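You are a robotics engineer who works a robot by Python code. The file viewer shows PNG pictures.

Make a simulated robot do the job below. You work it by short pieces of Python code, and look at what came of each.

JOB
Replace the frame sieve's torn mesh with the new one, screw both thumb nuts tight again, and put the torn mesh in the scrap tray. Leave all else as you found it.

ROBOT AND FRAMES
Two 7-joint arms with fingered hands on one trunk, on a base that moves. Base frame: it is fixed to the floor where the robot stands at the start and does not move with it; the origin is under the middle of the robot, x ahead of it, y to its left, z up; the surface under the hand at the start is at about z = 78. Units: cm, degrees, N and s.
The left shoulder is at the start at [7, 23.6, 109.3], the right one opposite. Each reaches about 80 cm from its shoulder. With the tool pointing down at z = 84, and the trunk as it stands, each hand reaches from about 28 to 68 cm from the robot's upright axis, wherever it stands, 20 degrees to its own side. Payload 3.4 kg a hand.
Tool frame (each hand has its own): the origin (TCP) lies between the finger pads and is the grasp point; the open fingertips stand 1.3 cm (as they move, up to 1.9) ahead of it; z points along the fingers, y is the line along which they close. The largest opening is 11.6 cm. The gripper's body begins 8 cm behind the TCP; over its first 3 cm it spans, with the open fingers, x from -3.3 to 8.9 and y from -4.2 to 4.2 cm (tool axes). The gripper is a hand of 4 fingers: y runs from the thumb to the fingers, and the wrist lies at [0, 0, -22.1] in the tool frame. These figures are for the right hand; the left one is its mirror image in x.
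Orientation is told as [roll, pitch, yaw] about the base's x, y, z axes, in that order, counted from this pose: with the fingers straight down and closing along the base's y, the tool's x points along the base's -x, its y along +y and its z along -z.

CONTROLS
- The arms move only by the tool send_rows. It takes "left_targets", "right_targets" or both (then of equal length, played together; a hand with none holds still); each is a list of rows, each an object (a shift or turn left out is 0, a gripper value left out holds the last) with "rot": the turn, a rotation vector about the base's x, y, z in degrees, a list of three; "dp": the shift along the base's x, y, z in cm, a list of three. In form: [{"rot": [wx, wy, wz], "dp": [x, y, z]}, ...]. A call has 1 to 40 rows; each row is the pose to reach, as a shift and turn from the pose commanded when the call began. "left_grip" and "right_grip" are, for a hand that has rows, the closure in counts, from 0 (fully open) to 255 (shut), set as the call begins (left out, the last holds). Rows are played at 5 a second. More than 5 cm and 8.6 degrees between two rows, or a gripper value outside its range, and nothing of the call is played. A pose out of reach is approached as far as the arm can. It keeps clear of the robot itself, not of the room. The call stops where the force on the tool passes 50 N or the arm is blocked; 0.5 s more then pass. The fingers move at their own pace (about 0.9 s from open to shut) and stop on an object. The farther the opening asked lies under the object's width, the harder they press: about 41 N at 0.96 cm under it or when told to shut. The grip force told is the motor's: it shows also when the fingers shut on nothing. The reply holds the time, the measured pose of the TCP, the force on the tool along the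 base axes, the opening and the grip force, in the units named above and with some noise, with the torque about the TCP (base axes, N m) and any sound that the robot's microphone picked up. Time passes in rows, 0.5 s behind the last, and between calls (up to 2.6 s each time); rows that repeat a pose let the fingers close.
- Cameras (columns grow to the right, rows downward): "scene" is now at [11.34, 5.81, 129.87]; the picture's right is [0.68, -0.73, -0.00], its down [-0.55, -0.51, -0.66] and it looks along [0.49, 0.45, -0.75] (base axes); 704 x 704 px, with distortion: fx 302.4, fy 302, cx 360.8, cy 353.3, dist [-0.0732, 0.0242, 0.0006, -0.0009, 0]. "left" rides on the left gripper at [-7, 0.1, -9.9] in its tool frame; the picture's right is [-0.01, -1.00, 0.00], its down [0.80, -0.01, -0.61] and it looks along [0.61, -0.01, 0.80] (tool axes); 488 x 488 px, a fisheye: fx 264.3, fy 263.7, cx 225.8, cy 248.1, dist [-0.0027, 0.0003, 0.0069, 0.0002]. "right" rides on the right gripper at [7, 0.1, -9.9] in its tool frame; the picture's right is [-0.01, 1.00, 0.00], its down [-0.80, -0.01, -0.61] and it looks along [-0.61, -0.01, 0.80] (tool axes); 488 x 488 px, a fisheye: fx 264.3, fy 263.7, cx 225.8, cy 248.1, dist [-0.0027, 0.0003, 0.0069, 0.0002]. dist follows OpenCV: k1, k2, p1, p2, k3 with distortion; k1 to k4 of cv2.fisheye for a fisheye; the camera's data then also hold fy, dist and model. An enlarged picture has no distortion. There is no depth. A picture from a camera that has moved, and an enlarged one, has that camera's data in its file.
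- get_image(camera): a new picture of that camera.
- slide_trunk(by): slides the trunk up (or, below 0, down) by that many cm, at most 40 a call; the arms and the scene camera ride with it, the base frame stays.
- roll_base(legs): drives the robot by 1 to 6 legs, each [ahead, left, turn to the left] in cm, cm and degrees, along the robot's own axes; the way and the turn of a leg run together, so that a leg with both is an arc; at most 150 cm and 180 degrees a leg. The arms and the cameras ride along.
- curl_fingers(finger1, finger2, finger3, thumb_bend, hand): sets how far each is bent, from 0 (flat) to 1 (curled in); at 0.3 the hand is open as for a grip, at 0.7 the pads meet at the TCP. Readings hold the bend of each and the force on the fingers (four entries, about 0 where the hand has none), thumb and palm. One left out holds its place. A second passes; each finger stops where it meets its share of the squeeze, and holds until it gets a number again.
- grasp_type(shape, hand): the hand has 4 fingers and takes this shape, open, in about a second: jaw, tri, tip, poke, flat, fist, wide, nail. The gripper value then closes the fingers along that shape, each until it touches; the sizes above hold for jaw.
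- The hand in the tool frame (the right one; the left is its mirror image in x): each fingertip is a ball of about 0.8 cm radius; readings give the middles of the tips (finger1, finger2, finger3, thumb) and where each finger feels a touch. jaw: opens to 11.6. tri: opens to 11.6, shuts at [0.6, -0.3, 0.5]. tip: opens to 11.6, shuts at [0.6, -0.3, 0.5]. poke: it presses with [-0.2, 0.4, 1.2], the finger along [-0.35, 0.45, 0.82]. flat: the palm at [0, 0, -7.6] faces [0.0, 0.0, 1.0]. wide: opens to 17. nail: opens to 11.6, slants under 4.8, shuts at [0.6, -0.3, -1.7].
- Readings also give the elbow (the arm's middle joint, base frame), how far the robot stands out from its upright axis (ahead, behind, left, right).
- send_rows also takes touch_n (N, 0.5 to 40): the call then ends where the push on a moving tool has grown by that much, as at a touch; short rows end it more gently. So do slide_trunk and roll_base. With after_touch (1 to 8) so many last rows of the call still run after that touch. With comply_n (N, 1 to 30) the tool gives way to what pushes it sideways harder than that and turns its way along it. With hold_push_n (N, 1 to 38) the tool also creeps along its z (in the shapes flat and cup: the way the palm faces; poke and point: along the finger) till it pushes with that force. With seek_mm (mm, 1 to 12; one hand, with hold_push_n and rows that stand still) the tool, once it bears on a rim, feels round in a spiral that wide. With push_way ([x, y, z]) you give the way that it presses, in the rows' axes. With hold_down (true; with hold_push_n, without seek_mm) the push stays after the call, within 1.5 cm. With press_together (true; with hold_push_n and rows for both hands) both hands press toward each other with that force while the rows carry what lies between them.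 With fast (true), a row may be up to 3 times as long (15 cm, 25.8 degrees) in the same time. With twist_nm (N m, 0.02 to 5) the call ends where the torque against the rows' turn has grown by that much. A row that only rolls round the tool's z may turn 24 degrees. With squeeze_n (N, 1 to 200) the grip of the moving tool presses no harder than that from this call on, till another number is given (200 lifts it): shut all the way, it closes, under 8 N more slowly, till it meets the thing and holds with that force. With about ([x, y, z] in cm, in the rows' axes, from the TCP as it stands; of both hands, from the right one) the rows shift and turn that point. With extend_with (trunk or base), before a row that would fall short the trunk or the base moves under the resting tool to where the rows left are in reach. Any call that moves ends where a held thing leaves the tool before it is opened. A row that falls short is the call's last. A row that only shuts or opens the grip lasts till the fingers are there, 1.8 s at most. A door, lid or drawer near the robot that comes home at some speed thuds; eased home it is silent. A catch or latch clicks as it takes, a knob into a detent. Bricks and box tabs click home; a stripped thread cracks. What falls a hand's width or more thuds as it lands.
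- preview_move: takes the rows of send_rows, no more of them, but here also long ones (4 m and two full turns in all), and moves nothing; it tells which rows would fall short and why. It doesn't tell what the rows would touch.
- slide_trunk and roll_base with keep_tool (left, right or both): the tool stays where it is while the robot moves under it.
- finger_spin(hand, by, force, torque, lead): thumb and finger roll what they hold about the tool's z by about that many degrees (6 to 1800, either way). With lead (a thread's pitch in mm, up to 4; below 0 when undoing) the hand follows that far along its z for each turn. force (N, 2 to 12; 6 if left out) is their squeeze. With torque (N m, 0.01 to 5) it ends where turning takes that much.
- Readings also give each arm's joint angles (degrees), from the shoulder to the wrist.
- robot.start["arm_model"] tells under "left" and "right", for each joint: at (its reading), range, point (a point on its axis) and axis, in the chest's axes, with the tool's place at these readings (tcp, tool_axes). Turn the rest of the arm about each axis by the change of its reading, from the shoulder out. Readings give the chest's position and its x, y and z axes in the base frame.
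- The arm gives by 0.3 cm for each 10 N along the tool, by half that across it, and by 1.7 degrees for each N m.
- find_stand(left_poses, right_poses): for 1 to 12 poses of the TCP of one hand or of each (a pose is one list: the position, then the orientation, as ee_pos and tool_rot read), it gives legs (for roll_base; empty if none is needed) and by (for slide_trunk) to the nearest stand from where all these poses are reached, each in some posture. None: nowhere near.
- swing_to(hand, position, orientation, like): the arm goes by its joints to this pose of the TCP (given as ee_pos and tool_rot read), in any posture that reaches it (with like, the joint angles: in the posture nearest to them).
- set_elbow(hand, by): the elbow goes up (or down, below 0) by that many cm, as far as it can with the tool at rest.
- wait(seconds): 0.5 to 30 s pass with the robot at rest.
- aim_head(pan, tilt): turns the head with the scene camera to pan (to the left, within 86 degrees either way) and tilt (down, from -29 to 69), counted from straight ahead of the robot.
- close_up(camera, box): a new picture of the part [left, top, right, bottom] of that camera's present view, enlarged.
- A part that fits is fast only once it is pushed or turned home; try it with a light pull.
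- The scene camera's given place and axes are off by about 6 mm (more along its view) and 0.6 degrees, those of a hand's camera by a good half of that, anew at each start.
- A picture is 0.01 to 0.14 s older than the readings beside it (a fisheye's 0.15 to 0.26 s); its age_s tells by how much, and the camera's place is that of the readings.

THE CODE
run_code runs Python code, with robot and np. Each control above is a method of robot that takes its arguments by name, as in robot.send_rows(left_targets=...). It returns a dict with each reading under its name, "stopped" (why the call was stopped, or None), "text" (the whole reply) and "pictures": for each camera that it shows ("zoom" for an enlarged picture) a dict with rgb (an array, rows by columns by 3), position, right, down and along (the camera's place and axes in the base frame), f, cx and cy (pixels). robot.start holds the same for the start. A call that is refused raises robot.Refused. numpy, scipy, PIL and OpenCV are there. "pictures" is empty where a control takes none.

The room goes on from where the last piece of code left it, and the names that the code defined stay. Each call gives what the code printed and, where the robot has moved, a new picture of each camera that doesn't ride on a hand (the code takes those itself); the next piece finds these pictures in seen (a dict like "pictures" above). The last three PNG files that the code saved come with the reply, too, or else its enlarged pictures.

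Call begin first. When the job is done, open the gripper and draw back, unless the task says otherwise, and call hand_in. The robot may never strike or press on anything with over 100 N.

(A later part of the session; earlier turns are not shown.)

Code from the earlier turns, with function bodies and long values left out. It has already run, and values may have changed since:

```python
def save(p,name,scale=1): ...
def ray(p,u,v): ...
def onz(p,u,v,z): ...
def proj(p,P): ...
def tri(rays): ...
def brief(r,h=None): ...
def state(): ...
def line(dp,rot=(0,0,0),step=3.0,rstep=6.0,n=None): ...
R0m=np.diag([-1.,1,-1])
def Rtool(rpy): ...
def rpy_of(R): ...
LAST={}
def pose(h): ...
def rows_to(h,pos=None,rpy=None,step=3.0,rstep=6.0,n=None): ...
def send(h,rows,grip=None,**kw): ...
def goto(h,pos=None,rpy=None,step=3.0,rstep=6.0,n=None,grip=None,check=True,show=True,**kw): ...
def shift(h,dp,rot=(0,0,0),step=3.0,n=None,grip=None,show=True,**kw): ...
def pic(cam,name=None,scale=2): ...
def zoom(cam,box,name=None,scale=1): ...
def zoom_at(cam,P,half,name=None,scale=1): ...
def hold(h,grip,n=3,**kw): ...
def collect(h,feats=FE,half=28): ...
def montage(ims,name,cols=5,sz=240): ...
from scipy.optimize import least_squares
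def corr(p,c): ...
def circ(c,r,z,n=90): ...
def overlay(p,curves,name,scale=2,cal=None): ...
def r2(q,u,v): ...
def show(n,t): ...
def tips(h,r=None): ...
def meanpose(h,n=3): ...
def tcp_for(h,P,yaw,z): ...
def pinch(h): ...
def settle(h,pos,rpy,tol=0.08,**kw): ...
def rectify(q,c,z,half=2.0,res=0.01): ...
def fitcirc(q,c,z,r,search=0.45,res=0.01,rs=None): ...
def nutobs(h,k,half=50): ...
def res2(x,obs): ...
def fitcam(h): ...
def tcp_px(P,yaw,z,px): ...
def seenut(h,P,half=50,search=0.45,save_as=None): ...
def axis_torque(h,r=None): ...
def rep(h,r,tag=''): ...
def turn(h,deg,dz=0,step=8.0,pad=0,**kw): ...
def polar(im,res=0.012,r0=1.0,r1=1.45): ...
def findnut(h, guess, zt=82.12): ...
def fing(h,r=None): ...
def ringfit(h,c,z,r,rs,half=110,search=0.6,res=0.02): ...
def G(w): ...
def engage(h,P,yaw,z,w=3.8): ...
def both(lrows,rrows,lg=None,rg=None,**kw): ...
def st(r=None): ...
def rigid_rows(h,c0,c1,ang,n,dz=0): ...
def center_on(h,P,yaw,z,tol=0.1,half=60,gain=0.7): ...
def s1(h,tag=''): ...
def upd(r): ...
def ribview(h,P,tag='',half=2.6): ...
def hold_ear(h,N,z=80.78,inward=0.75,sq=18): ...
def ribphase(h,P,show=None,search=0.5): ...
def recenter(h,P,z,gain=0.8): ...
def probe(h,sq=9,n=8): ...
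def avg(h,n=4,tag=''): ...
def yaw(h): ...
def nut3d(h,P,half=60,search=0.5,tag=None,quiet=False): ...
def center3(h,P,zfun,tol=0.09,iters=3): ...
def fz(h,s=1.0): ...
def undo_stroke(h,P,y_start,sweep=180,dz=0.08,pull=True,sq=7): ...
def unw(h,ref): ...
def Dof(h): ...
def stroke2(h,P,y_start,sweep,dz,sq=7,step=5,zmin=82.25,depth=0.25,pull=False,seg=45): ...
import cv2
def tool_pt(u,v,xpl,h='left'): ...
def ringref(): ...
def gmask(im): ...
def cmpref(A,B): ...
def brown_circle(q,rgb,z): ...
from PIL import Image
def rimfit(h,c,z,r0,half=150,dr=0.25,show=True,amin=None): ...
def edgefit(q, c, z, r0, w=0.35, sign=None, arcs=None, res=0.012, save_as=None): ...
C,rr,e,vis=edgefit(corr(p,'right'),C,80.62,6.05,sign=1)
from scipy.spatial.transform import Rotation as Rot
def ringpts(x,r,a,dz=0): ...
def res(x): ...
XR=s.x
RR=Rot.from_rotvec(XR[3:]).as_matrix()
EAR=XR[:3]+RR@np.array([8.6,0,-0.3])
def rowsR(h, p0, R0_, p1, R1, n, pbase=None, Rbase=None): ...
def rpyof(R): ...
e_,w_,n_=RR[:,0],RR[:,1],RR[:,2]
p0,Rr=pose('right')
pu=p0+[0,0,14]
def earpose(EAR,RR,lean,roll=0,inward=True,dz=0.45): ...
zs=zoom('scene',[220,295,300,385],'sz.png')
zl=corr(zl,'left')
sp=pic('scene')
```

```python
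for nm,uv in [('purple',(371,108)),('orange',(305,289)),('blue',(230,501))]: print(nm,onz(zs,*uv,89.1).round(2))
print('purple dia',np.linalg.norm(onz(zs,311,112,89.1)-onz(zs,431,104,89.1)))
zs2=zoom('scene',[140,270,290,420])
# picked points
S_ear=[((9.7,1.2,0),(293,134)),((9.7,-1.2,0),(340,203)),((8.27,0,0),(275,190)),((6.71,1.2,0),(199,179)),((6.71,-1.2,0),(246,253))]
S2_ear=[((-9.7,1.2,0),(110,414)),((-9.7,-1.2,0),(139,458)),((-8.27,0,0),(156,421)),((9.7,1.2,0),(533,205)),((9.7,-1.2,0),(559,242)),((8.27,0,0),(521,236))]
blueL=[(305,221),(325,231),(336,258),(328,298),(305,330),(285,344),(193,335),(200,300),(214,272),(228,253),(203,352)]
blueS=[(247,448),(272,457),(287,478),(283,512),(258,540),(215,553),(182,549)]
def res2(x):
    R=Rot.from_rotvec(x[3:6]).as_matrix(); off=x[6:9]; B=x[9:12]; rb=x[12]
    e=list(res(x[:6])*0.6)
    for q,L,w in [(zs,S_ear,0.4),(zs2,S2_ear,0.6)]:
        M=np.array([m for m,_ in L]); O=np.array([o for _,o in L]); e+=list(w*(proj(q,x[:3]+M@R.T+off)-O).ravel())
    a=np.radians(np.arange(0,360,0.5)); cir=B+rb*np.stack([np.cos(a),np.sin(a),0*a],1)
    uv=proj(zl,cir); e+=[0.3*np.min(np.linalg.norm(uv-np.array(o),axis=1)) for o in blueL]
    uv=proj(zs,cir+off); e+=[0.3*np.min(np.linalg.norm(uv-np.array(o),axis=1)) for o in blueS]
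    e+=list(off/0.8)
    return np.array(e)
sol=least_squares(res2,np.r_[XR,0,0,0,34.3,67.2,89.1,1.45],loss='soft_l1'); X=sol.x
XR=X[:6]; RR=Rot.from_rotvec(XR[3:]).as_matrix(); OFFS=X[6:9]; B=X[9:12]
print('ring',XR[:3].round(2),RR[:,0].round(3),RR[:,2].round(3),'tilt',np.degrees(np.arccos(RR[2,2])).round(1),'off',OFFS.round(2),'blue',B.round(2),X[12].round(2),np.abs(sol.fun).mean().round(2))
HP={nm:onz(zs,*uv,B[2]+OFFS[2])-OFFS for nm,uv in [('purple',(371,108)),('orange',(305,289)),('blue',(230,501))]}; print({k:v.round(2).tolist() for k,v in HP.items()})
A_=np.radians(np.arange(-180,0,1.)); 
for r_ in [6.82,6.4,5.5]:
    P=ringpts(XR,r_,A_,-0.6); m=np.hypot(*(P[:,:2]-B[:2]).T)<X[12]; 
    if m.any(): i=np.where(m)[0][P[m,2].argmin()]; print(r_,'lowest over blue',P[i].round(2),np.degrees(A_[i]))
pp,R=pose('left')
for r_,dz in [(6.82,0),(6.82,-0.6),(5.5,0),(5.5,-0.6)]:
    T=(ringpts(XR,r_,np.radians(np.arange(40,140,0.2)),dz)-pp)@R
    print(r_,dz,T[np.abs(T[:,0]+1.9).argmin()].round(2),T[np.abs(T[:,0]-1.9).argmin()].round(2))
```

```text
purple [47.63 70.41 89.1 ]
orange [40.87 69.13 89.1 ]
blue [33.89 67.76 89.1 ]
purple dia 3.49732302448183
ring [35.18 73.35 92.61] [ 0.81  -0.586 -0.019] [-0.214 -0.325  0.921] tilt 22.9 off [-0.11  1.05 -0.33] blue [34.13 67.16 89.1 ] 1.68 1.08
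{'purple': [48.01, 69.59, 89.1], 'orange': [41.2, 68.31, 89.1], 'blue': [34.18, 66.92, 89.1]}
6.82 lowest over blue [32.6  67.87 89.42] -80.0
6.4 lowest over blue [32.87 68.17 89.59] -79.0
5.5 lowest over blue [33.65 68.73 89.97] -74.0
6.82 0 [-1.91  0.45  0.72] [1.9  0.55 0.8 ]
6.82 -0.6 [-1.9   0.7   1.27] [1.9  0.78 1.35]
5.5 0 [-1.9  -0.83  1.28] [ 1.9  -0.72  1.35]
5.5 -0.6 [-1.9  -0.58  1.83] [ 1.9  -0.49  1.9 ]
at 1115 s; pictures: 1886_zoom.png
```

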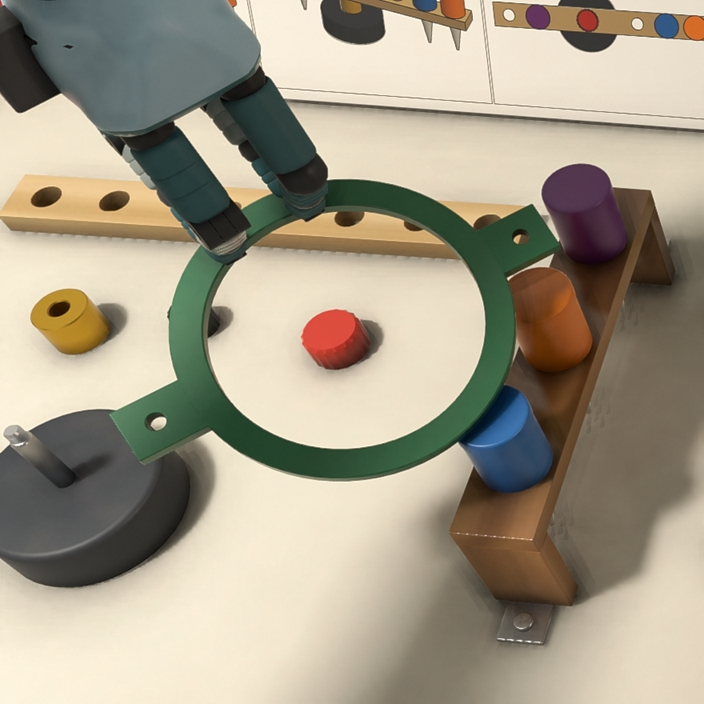

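```python
Bc=np.array([34.14,67.1]); Pu=np.array([47.98,69.75]); Or=np.array([41.17,68.45])
gr,ga=np.meshgrid(np.linspace(5.5,6.82,12),np.radians(np.arange(0,360,1.)))
bot=np.stack([(gr*np.cos(ga)).ravel(),(gr*np.sin(ga)).ravel(),np.full(gr.size,-0.6)],1)
ex,ey=np.meshgrid(np.r_[np.linspace(6.7,9.7,16),-np.linspace(6.7,9.7,16)],np.linspace(-1.2,1.2,13)); bot=np.r_[bot,np.stack([ex.ravel(),ey.ravel(),np.full(ex.size,-0.6)],1)]
def lowover(c,R,Hc,rh=1.62):
    P=c+bot@R.T; m=np.hypot(*(P[:,:2]-Hc).T)<rh
    return P[m,2].min() if m.any() else np.nan
c0=XR[:3].copy(); zK=lowover(c0,RR,Bc); print('zK',zK)
n0=RR[:,2]; axt=np.cross([0,0,1],n0); th0=np.degrees(np.arcsin(np.linalg.norm(axt))); axt/=np.linalg.norm(axt)
hp0,hR0=pose('left'); piv=hp0+hR0@np.array([0,-0.85,1.3])
rad0=np.hypot(*(c0[:2]-Bc)); ang0=np.degrees(np.arctan2(*(c0[:2]-Bc)[::-1])); mid=(Bc+Pu)/2; rad1=np.hypot(*(mid-Bc)); ang1=np.degrees(np.arctan2(*(mid-Bc)[::-1]))
def state(th,f,rel,fr):
    D=Rot.from_euler('z',-45*f,degrees=True).as_matrix()@Rot.from_rotvec(np.radians(th-th0)*axt).as_matrix()
    R=D@RR; a=np.radians(ang0+(ang1-ang0)*f); rad=rad0+(rad1-rad0)*fr
    c=np.array([Bc[0]+rad*np.cos(a),Bc[1]+rad*np.sin(a),90.]); c[2]+=zK-lowover(c,R,Bc)
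    Q=Rot.from_rotvec(np.radians(th0-rel)*axt).as_matrix()   # hand turned toward the ring about the inner nail
    hp=piv+Q@(hp0-piv); hR=Q@hR0
    return c,R,c+D@(hp-c0),D@hR
PATH=[]
for i in range(1,7):
    f=i/6; PATH.append((th0+(8-th0)*f,0.1*f*f,th0+(14-th0)*f,0.6*f))
for i in range(1,13):
    f=i/12; PATH.append((8-2*f,0.1+0.9*(1-(1-f)**1.3),14,0.6+0.4*f))
PATH2=[(6*(1-i/6),1,14,1) for i in range(1,7)]
rowsA=[]
for P_ in PATH+PATH2:
    c,R,hp,hR=state(*P_)
    rowsA.append(dict(dp=(hp-hp0).tolist(),rot=Rot.from_matrix(hR@hR0.T).as_rotvec(degrees=True).tolist()))
    print(np.round(P_,2),'c',c.round(2),'tcp',hp.round(2),rpyof(hR).round(1),'orange %.2f purple %.2f'%(lowover(c,R,Or,1.75)-zK,lowover(c,R,Pu,1.75)-zK))
print(robot.preview_move(left_targets=rowsA)['text'])
```

```text
zK 89.42780881199371
[20.42  0.   21.42  0.1 ] c [35.22 73.42 92.34] tcp [38.04 78.31 95.43] [ -1.6  -0.  -29. ] orange 1.54 purple nan
[1.794e+01 1.000e-02 1.994e+01 2.000e-01] c [35.29 73.48 92.07] tcp [38.2  78.43 94.94] [ -2.6   0.1 -29.4] orange 1.36 purple nan
[15.45  0.02 18.45  0.3 ] c [35.41 73.52 91.8 ] tcp [38.43 78.52 94.44] [ -3.6   0.1 -30. ] orange 1.18 purple nan
[12.97  0.04 16.97  0.4 ] c [35.58 73.56 91.53] tcp [38.72 78.57 93.94] [ -4.6   0.2 -30.9] orange 0.97 purple nan
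[10.48  0.07 15.48  0.5 ] c [35.79 73.58 91.25] tcp [39.07 78.59 93.43] [ -5.6   0.3 -32. ] orange 0.79 purple nan
[ 8.   0.1 14.   0.6] c [36.05 73.59 90.96] tcp [39.48 78.55 92.91] [ -6.6   0.4 -33.4] orange 0.59 purple nan
[ 7.83  0.2  14.    0.63] c [36.81 73.34 90.95] tcp [40.6  78.04 92.87] [ -6.7   0.4 -37.7] orange 0.58 purple nan
[ 7.67  0.29 14.    0.67] c [37.51 73.02 90.93] tcp [41.65 77.43 92.84] [ -6.9   0.4 -42. ] orange 0.59 purple nan
[ 7.5   0.38 14.    0.7 ] c [38.16 72.63 90.91] tcp [42.6  76.74 92.8 ] [ -7.1   0.4 -46.1] orange 0.61 purple nan
[ 7.33  0.47 14.    0.73] c [38.74 72.18 90.89] tcp [43.46 75.98 92.77] [ -7.2   0.4 -50. ] orange 0.63 purple nan
[ 7.17  0.55 14.    0.77] c [39.26 71.7  90.87] tcp [44.22 75.18 92.73] [ -7.4   0.4 -53.8] orange 0.78 purple nan
[ 7.    0.63 14.    0.8 ] c [39.7  71.19 90.85] tcp [44.89 74.34 92.69] [ -7.6   0.4 -57.5] orange nan purple 1.43
[ 6.83  0.71 14.    0.83] c [40.08 70.66 90.83] tcp [45.45 73.5  92.66] [ -7.7   0.4 -60.9] orange nan purple 1.41
[ 6.67  0.78 14.    0.87] c [40.39 70.13 90.82] tcp [45.92 72.66 92.62] [ -7.9   0.5 -64.2] orange nan purple 1.39
[ 6.5   0.85 14.    0.9 ] c [40.64 69.62 90.8 ] tcp [46.3  71.86 92.58] [ -8.1   0.5 -67.2] orange nan purple 1.37
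[ 6.33  0.91 14.    0.93] c [40.83 69.14 90.78] tcp [46.6  71.1  92.54] [ -8.2   0.5 -70. ] orange nan purple 1.34
[ 6.17  0.96 14.    0.97] c [40.97 68.72 90.76] tcp [46.82 70.45 92.51] [ -8.4   0.5 -72.3] orange nan purple 1.31
[ 6.  1. 14.  1.] c [41.06 68.42 90.74] tcp [46.96 69.99 92.47] [ -8.6   0.5 -73.9] orange nan purple 1.28
[ 5.  1. 14.  1.] c [41.06 68.42 90.62] tcp [46.99 70.   92.25] [ -9.6   0.6 -73.9] orange nan purple 1.07
[ 4.  1. 14.  1.] c [41.06 68.42 90.5 ] tcp [47.01 70.   92.02] [-10.6   0.7 -73.9] orange nan purple 0.85
[ 3.  1. 14.  1.] c [41.06 68.42 90.38] tcp [47.04 70.01 91.8 ] [-11.6   0.7 -74. ] orange nan purple 0.64
[ 2.  1. 14.  1.] c [41.06 68.42 90.27] tcp [47.06 70.01 91.57] [-12.6   0.8 -74. ] orange nan purple 0.43
[ 1.  1. 14.  1.] c [41.06 68.42 90.15] tcp [47.08 70.02 91.34] [-13.6   0.9 -74. ] orange nan purple 0.21
[ 0.  1. 14.  1.] c [41.06 68.42 90.03] tcp [47.1  70.02 91.11] [-14.6   1.  -74. ] orange nan purple 0.00
every row is in reach
left fingertips at the last pose, as now bent (base frame): [[48.0, 68.3, 90.6], [47.1, 72.0, 90.7], [45.8, 71.6, 90.9], [46.8, 68.1, 90.8]]
at 1115 s; pictures: scene
```

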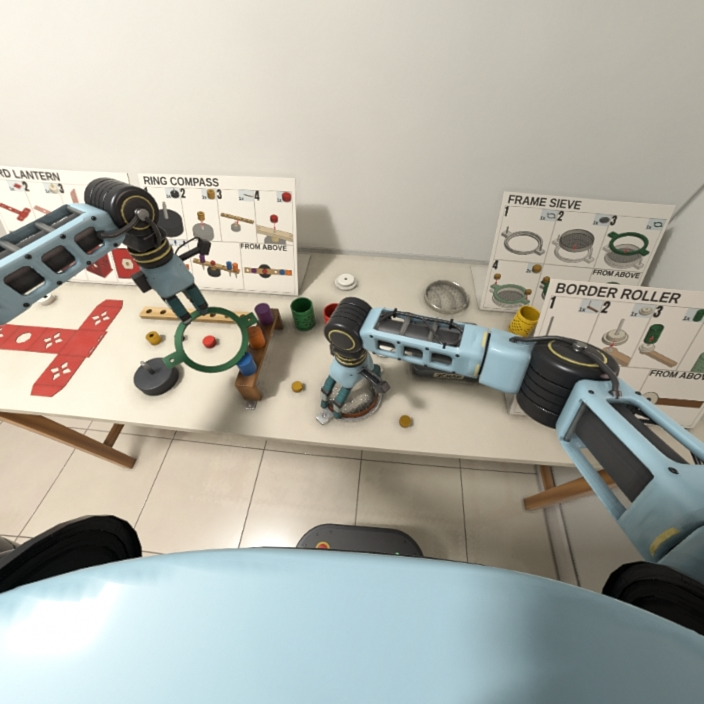

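```python
r=send('left',rowsA[:20]); brief(r,'left'); fing('left'); print(r.get('left_touch'))
print([l for l in r['text'].split('\n') if 'sound' in l or 'hear' in l])
p=pic('left','l0.png'); pL=p
zs=zoom('scene',[200,280,320,400],'sz.png')
```

```text
stopped=None t=1119.1
left: pos=[47.06, 69.99, 91.8] rot=[-10.4, 0.4, -74.2] F=[0.0, 0.4, 1.2] T=[0.0, 0.1, -0.03] w=0.76 gf=12.1 ff=[9.4, 11.5, 9.7, 0.0, 11.2, 0.0] J=[78.8, 29.5, -78.9, 49.4, -97.0, 97.3, -155.0]
None jaw w 0.76 gf 12.1 bend [0.72, 0.71, 0.71, 0.68] [[-1.89, 0.53, 0.18], [1.87, 0.65, 0.27], [1.85, -0.68, 0.2], [-1.8, -0.91, 0.37]] [9.4, 11.5, 9.7, 0.0, 11.2, 0.0]
[[-1.6, 0.45, 0.56], [1.62, 0.59, 0.63], [2.12, -0.83, 1.09], [-2.17, -0.93, 1.1]]
[]
at 1119 s; pictures: scene, l0.png, sz.png
```

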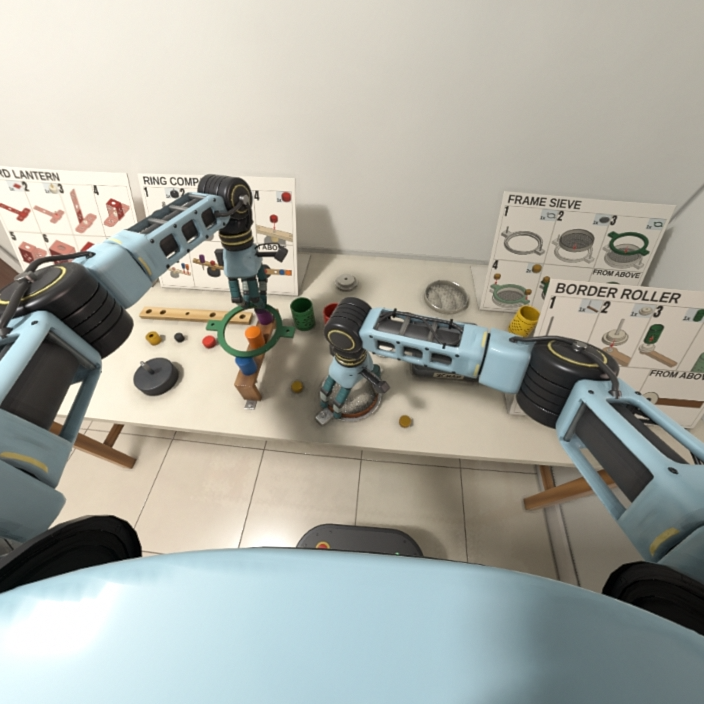

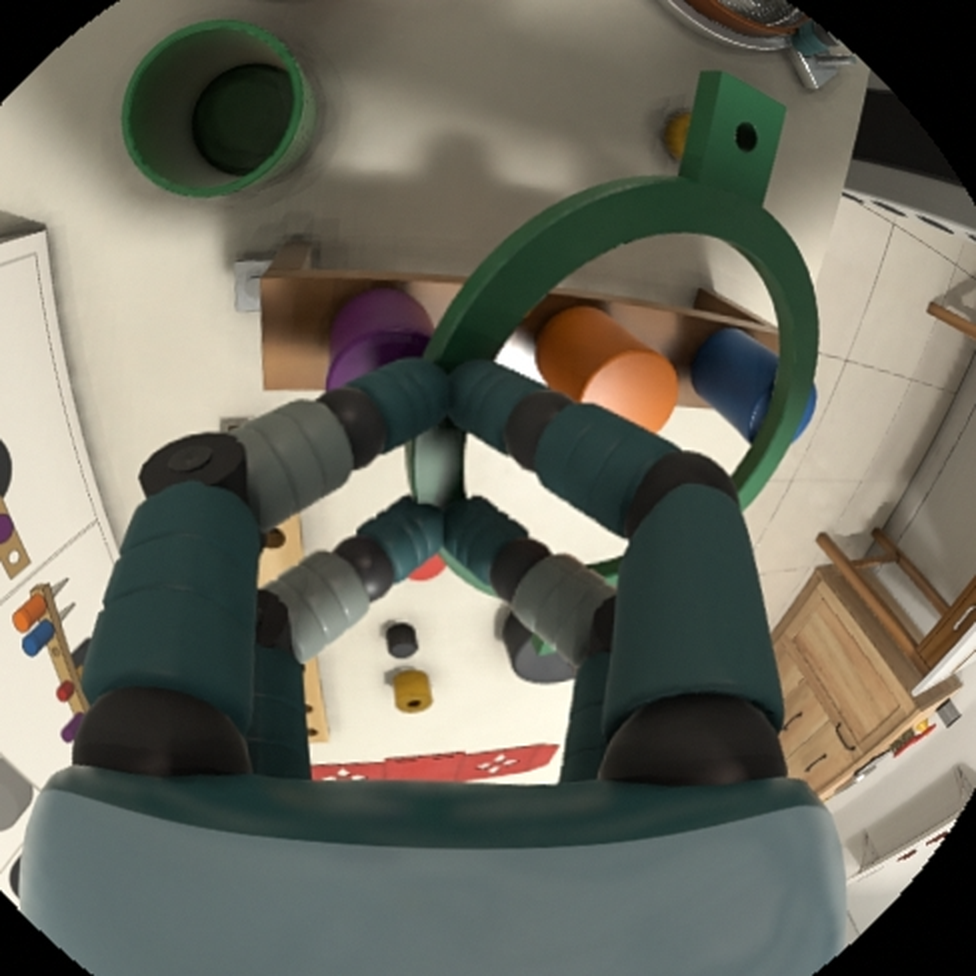

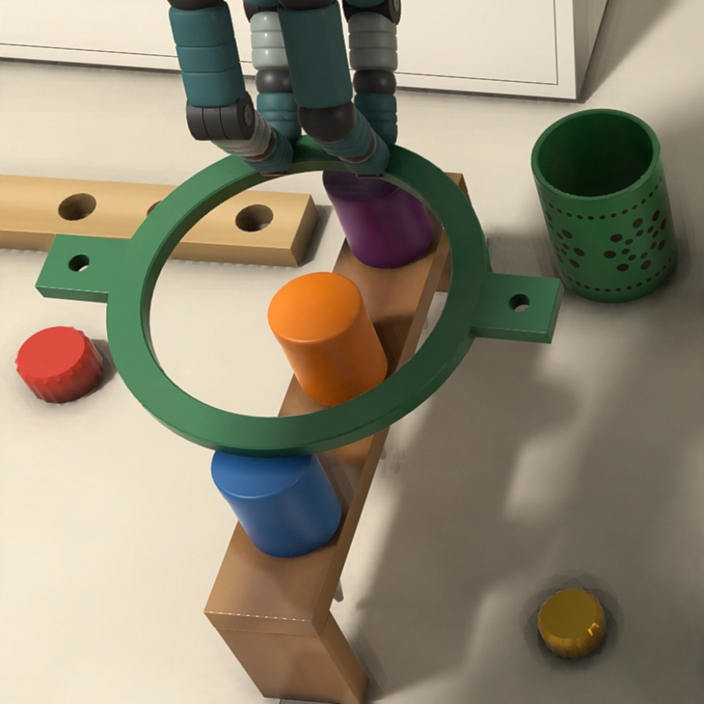

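```python
hp,hR=pose('left'); ax_=hR[:,0]
rows=[dict(dp=[0.02*i,0,-0.1*i],rot=(Rot.from_matrix(state(0,1,14,1)[3]@state(4,1,14,1)[3].T).as_rotvec(degrees=True)*i/10).tolist()) for i in range(1,11)]
r=send('left',rows,touch_n=2.0); brief(r,'left'); fing('left'); print(r.get('left_touch'))
print('fz',fz('left',0.5))
p=pic('left','l0.png'); pL=p
zs=zoom('scene',[200,280,320,400],'sz.png')
```

```text
stopped=None t=1121.7
left: pos=[47.34, 70.11, 90.82] rot=[-14.7, 0.6, -74.1] F=[0.0, 0.5, 0.5] T=[-0.02, 0.13, 0.02] w=0.76 gf=12.1 ff=[9.8, 11.7, 11.0, 0.1, 10.8, 0.1] J=[79.4, 21.6, -79.9, 34.0, -96.8, 99.2, -162.0]
None jaw w 0.76 gf 12.1 bend [0.72, 0.71, 0.71, 0.68] [[-1.89, 0.53, 0.18], [1.87, 0.65, 0.27], [1.88, -0.82, 0.17], [-1.8, -0.91, 0.37]] [9.8, 11.7, 11.0, 0.1, 10.8, 0.1]
[[-1.66, 0.38, 0.61], [1.62, 0.52, 0.7], [2.3, -0.87, 1.14], [-2.09, -0.89, 1.03]]
fz 0.26
at 1122 s; pictures: scene, l0.png, sz.png
```

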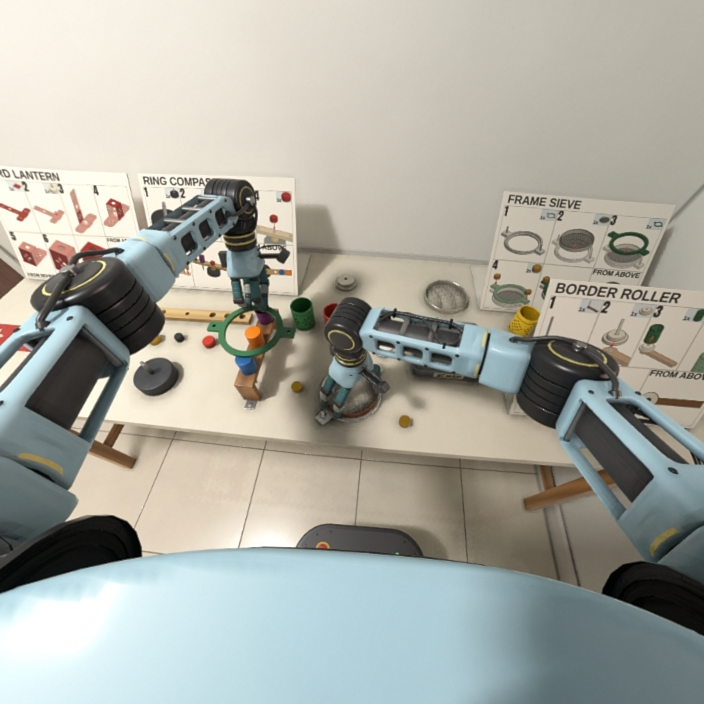

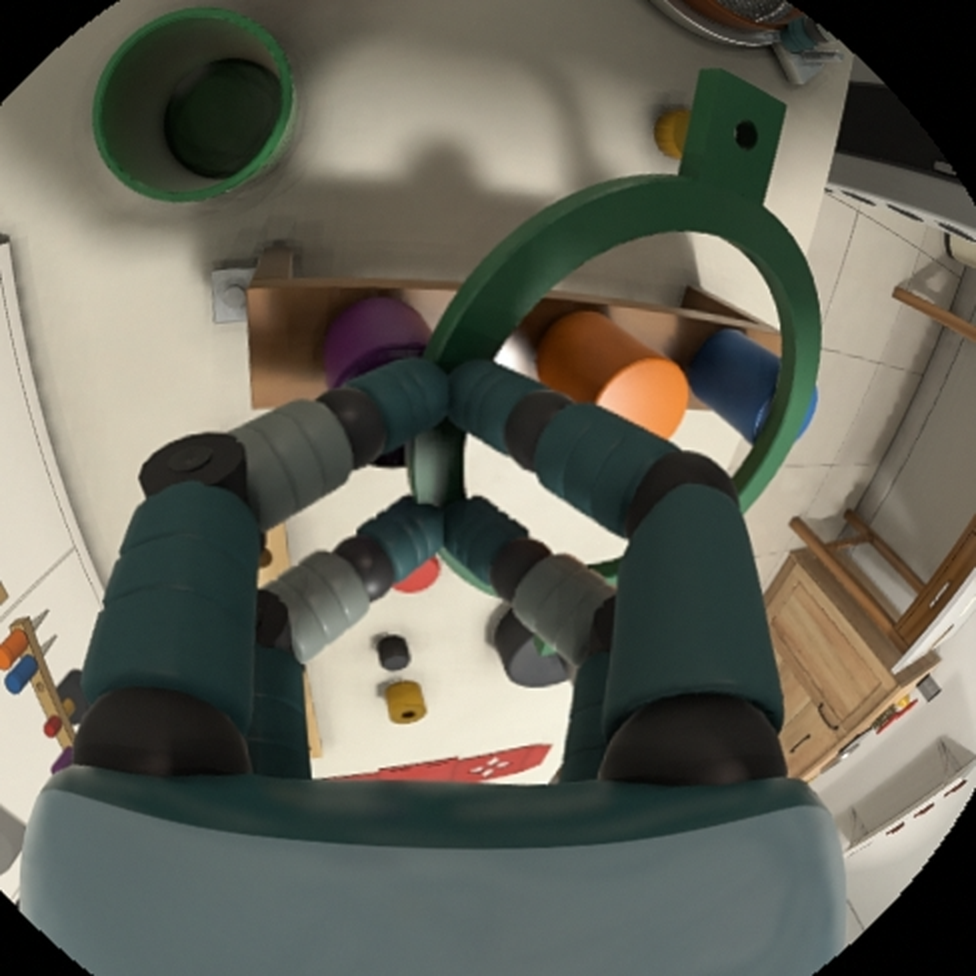

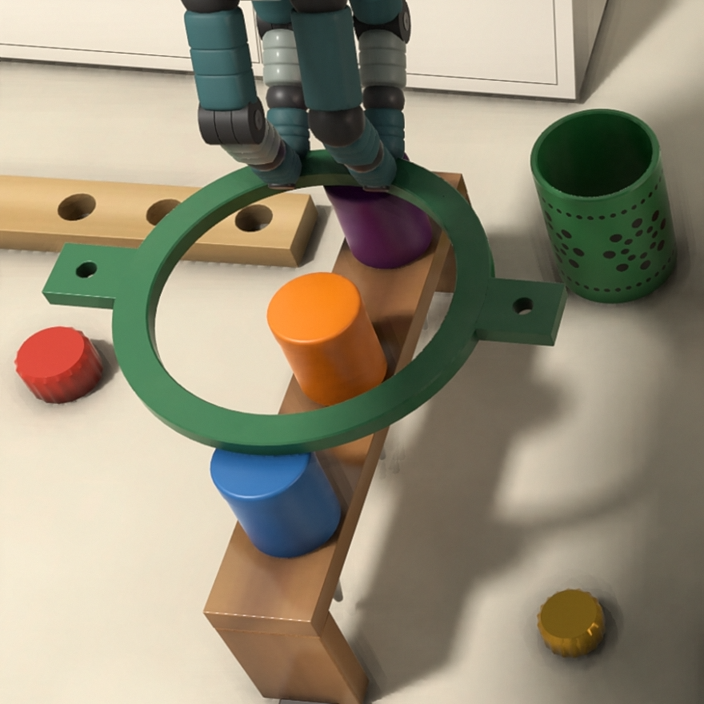

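```python
r=shift('left',[-0.15,-0.05,-0.5],n=7,touch_n=1.5); fing('left'); print(r.get('left_touch'))
print('fz',fz('left',0.5))
zs=zoom('scene',[200,280,320,400],'sz.png')
```

```text
stopped=stopped in row 7 (left hand): the force on the tool changed by as much as was asked; the commanded pose now lies on the row's line, as far along as the tool got t=1124.3
left: pos=[47.12, 69.98, 90.51] rot=[-14.7, 0.7, -74.1] F=[0.3, 0.2, 0.5] T=[0.01, 0.19, 0.0] w=0.76 gf=12.1 ff=[11.1, 13.5, 12.6, 0.1, 11.4, 0.1] J=[78.9, 21.9, -80.0, 34.8, -96.8, 98.9, -161.6]
stopped in row 7 (left hand): the force on the tool changed by as much as was asked; the commanded pose now lies on the row's line, as far along as the tool got jaw w 0.76 gf 12.1 bend [0.72, 0.71, 0.71, 0.68] [[-1.9, 0.63, 0.32], [1.87, 0.65, 0.27], [1.91, -0.75, 0.19], [-1.8, -0.91, 0.37]] [11.1, 13.5, 12.6, 0.1, 11.4, 0.1]
[[-1.6, 0.51, 0.71], [1.64, 0.65, 0.72], [2.18, -0.79, 1.16], [-2.1, -0.94, 1.08]]
fz 0.74
at 1125 s; pictures: scene, sz.png
```

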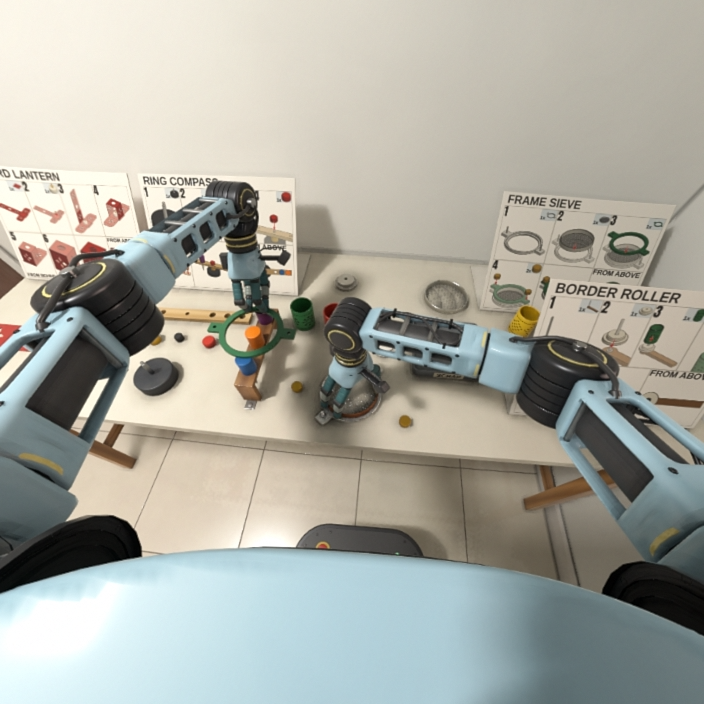

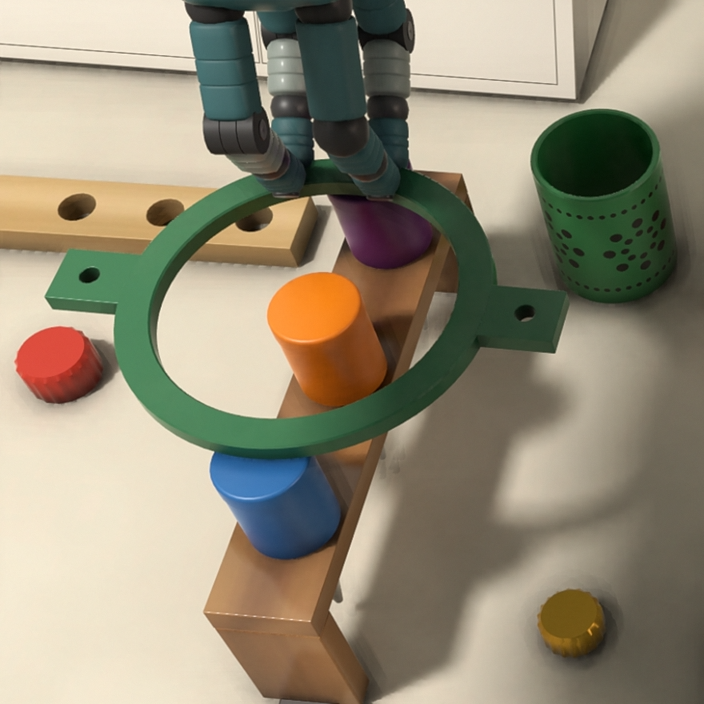

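```python
r=hold('left',255,n=3,squeeze_n=4); fing('left')
r=hold('left',G(2.0),n=4); fing('left'); brief(r,'left')
zs=zoom('scene',[200,280,320,400],'sz.png')
p=pic('left','l0.png')
```

```text
None jaw w 0.7 gf 3.9 bend [0.71, 0.71, 0.7, 0.68] [[-1.9, 0.63, 0.32], [1.87, 0.65, 0.27], [1.85, -0.75, 0.35], [-1.8, -0.91, 0.37]] [1.6, 2.2, 5.5, 0.0, 3.8, 0.0]
None jaw w 2.14 gf 0.0 bend [0.65, 0.63, 0.63, 0.62] [[-1.93, 1.7, 0.37], [1.87, 1.75, 0.51], [1.92, -1.88, 0.35], [-1.83, -1.82, 0.4]] [9.1, 0.1, 0.0, 0.1, 0.0, 0.1]
stopped=None t=1127.9
left: pos=[47.22, 69.8, 90.9] rot=[-14.3, 0.2, -74.3] F=[-2.5, -0.2, 9.4] T=[-0.12, -0.15, -0.05] w=2.14 gf=0.0 ff=[9.1, 0.1, 0.0, 0.1, 0.0, 0.1] J=[79.1, 22.3, -79.8, 35.4, -96.6, 98.8, -161.5]
at 1128 s; pictures: scene, sz.png, l0.png
```

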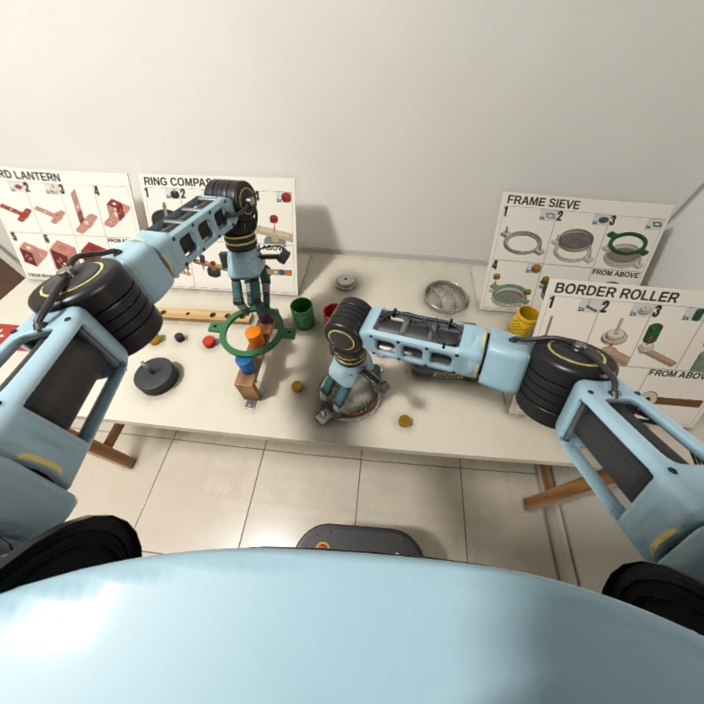

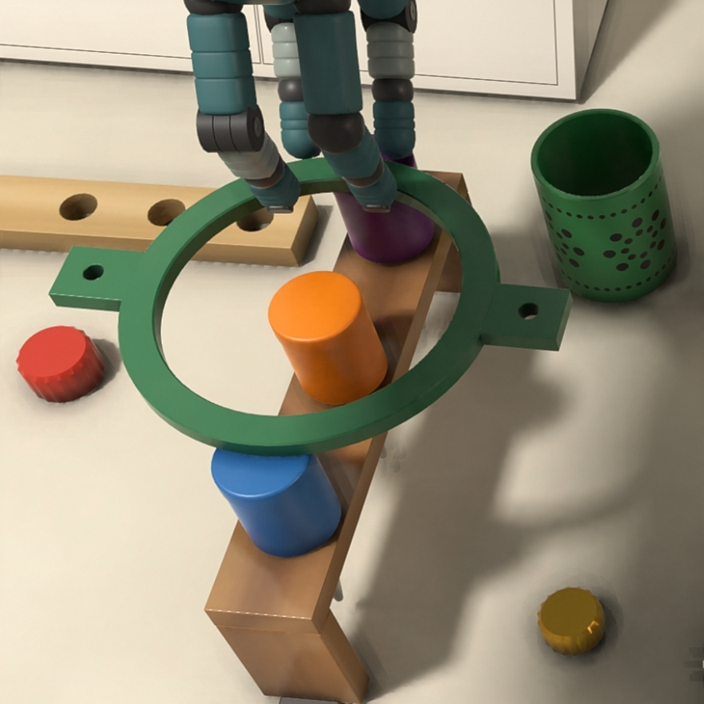

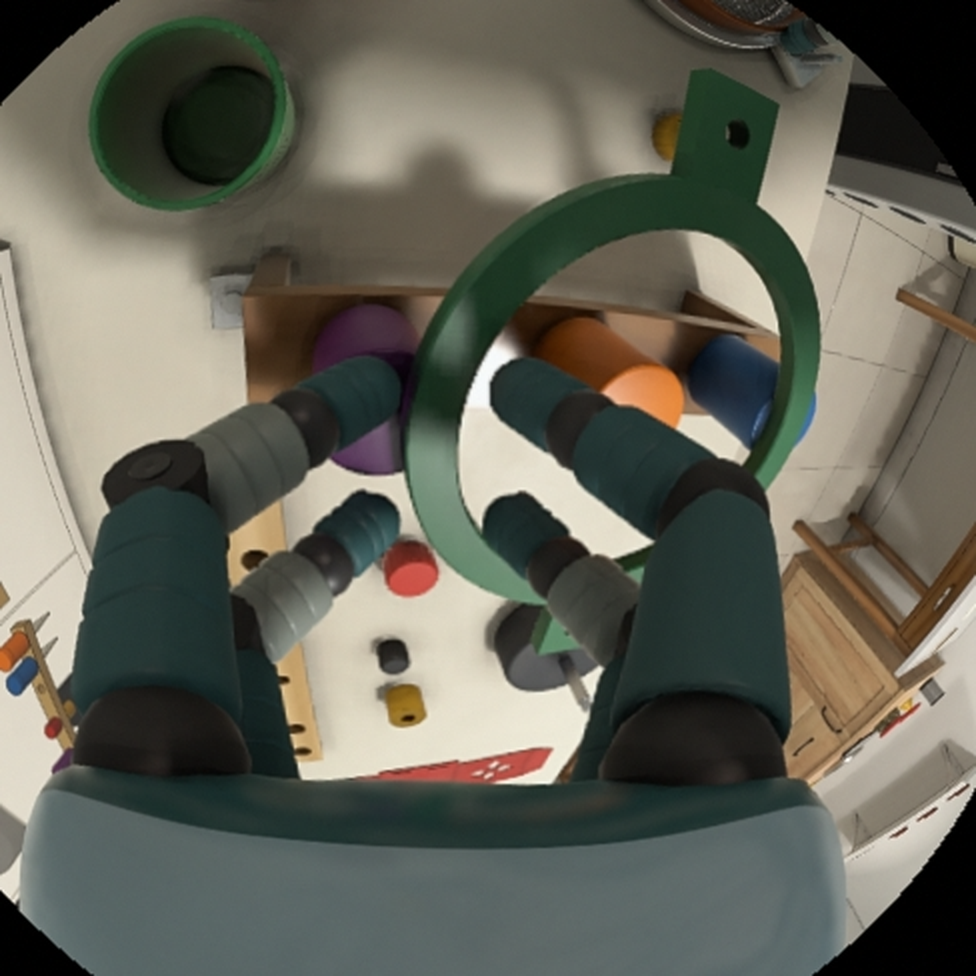

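```python
hp,hR=pose('left')
r=shift('left',-hR[:,2]*1.5+np.array([0,0,0.3]),n=4)
r=goto('left',[42,72,99],[0,0,-60],step=1.5)
zs=zoom('scene',[200,280,320,400],'sz.png')
fing('right'); print(LAST.get('right_touch'))
p=pic('right','r0.png'); C,rr,e,vis=edgefit(corr(p,'right'),C,80.62,6.05,sign=1); pp,R=pose('right'); print(C,rr,e,'tool',R.T@(C-pp))
```

```text
stopped=None t=1130.1
left: pos=[47.53, 70.08, 92.33] rot=[-14.4, 0.6, -74.1] F=[-0.7, 0.1, 0.6] T=[0.0, 0.01, 0.03] w=2.11 gf=0.0 ff=[0.0, 0.1, 0.0, 0.0, 0.0, 0.0] J=[80.8, 21.8, -79.8, 34.5, -96.6, 100.4, -161.7]
stopped=None t=1132.5
left: pos=[42.03, 72.01, 98.87] rot=[0.1, 0.2, -59.6] F=[0.3, -0.6, 0.0] T=[0.03, 0.0, 0.0] w=2.11 gf=0.0 ff=[0.1, 0.0, 0.0, 0.0, 0.0, 0.0] J=[80.5, 52.3, -74.5, 85.7, -96.8, 97.5, -127.6]
None wide w 11.01 gf 3.6 bend [0.33, 0.31, 0.32, 0.33] [[1.95, 6.25, 0.52], [-1.94, 6.5, 0.43], [-1.97, -6.42, 0.44], [1.91, -6.16, 0.53]] [4.7, 3.0, 4.3, 0.0, 3.3, 0.0]
[[1.69, 5.75, 0.33], [-1.81, 6.01, 0.35], [-1.85, -6.0, 0.35], [1.7, -5.81, 0.31]]
[37.49834895 45.24890297 80.62      ] 6.019768868402245 0.012651618797869801 tool [0.06235797 0.04744061 0.09980867]
at 1132 s; pictures: scene, sz.png, r0.png
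```

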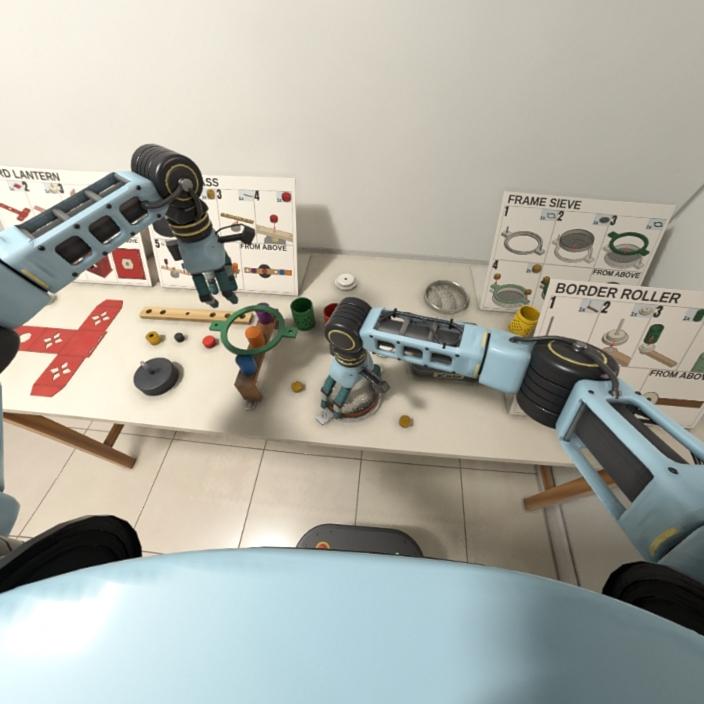

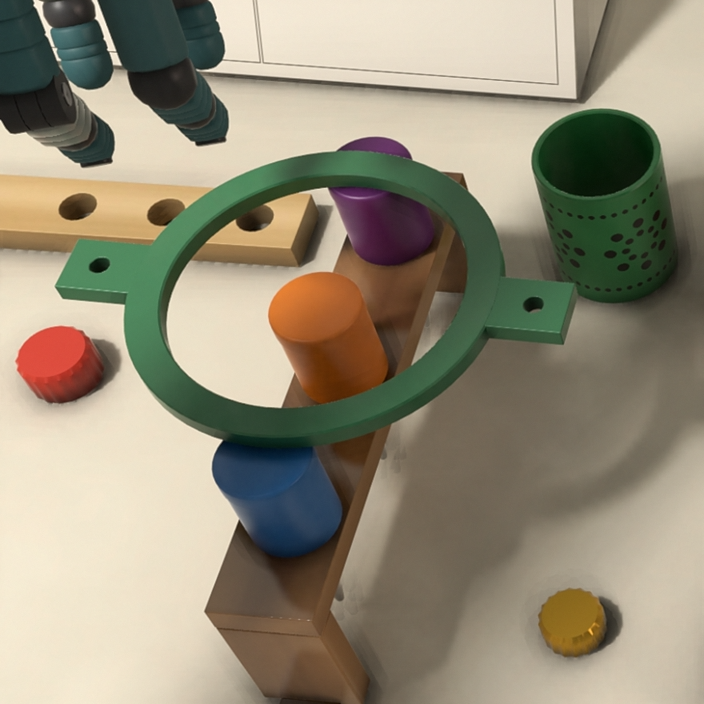

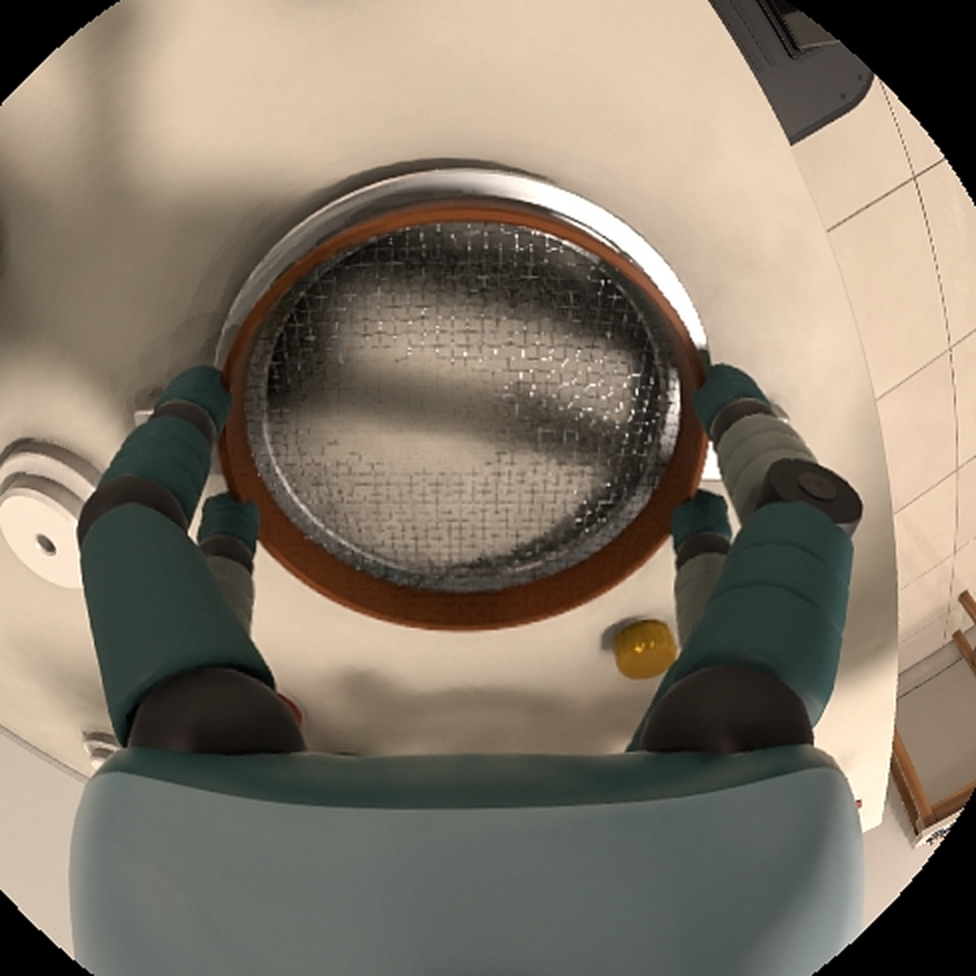

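```python
RZ0=zs['rgb'].copy()
r=shift('right',[0,0,1.2],n=4,touch_n=3)
r=shift('right',[0,0,2.6],n=3)
r=goto('right',[55.0,25.55,84.3],[0,0,55],step=1.8)
fing('right'); print(LAST['right_elbow'])
upd(robot.wait(seconds=0.5))
p=pic('right','r0.png'); q=corr(p,'right')
pp,R=pose('right'); C,rr,e,vis=edgefit(q,pp,pp[2]-0.1,6.03,sign=1); print(C,rr,e,'tool',R.T@(C-pp))
im=rectify(q,pp,80.85,11,0.025)
tp=np.array(LAST['right_fingertips'])@R.T+pp
for t in tp: cv2.circle(im,(int(440-(t[1]-pp[1])/0.025),int(440-(t[0]-pp[0])/0.025)),int(1.0/0.025),(255,0,0),1)
cv2.circle(im,(440,440),int(6.1/0.025),(0,255,0),1)
Image.fromarray(im).save('m.png')
```

```text
stopped=None t=1133.7
right: pos=[37.43, 45.32, 81.89] rot=[-0.1, -0.1, 60.7] F=[0.0, 0.4, 0.4] T=[0.01, 0.01, 0.03] w=11.01 gf=3.9 ff=[4.8, 2.9, 4.3, 0.1, 3.3, 0.1] J=[66.2, 5.6, -89.5, 77.2, 66.8, -83.0, -67.7]
stopped=None t=1134.8
right: pos=[37.4, 45.24, 84.59] rot=[-0.1, -0.2, 60.7] F=[0.5, 0.4, -0.6] T=[-0.01, 0.01, -0.03] w=11.01 gf=3.9 ff=[4.8, 2.9, 4.3, 0.0, 3.2, 0.0] J=[68.2, 6.5, -87.7, 80.3, 68.2, -86.0, -66.6]
stopped=None t=1138.7
right: pos=[55.02, 25.42, 84.24] rot=[-0.2, -0.2, 55.3] F=[-0.8, -0.2, -0.9] T=[0.01, -0.01, -0.01] w=11.01 gf=4.2 ff=[4.8, 2.9, 4.2, 0.0, 3.3, 0.0] J=[70.5, 26.6, -81.7, 62.8, 74.3, -81.2, -99.0]
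None wide w 11.01 gf 4.2 bend [0.33, 0.31, 0.32, 0.33] [[1.95, 6.25, 0.52], [-1.94, 6.5, 0.43], [-1.97, -6.42, 0.44], [1.91, -6.16, 0.53]] [4.8, 2.9, 4.2, 0.0, 3.3, 0.0]
[31.74, 5.55, 111.67]
[55.07726106 25.45006233 84.16      ] 5.993568370320007 0.01599312953219645 tool [-0.0304064  -0.09665547  0.10044475]
at 1139 s; pictures: scene, r0.png, m.png
```

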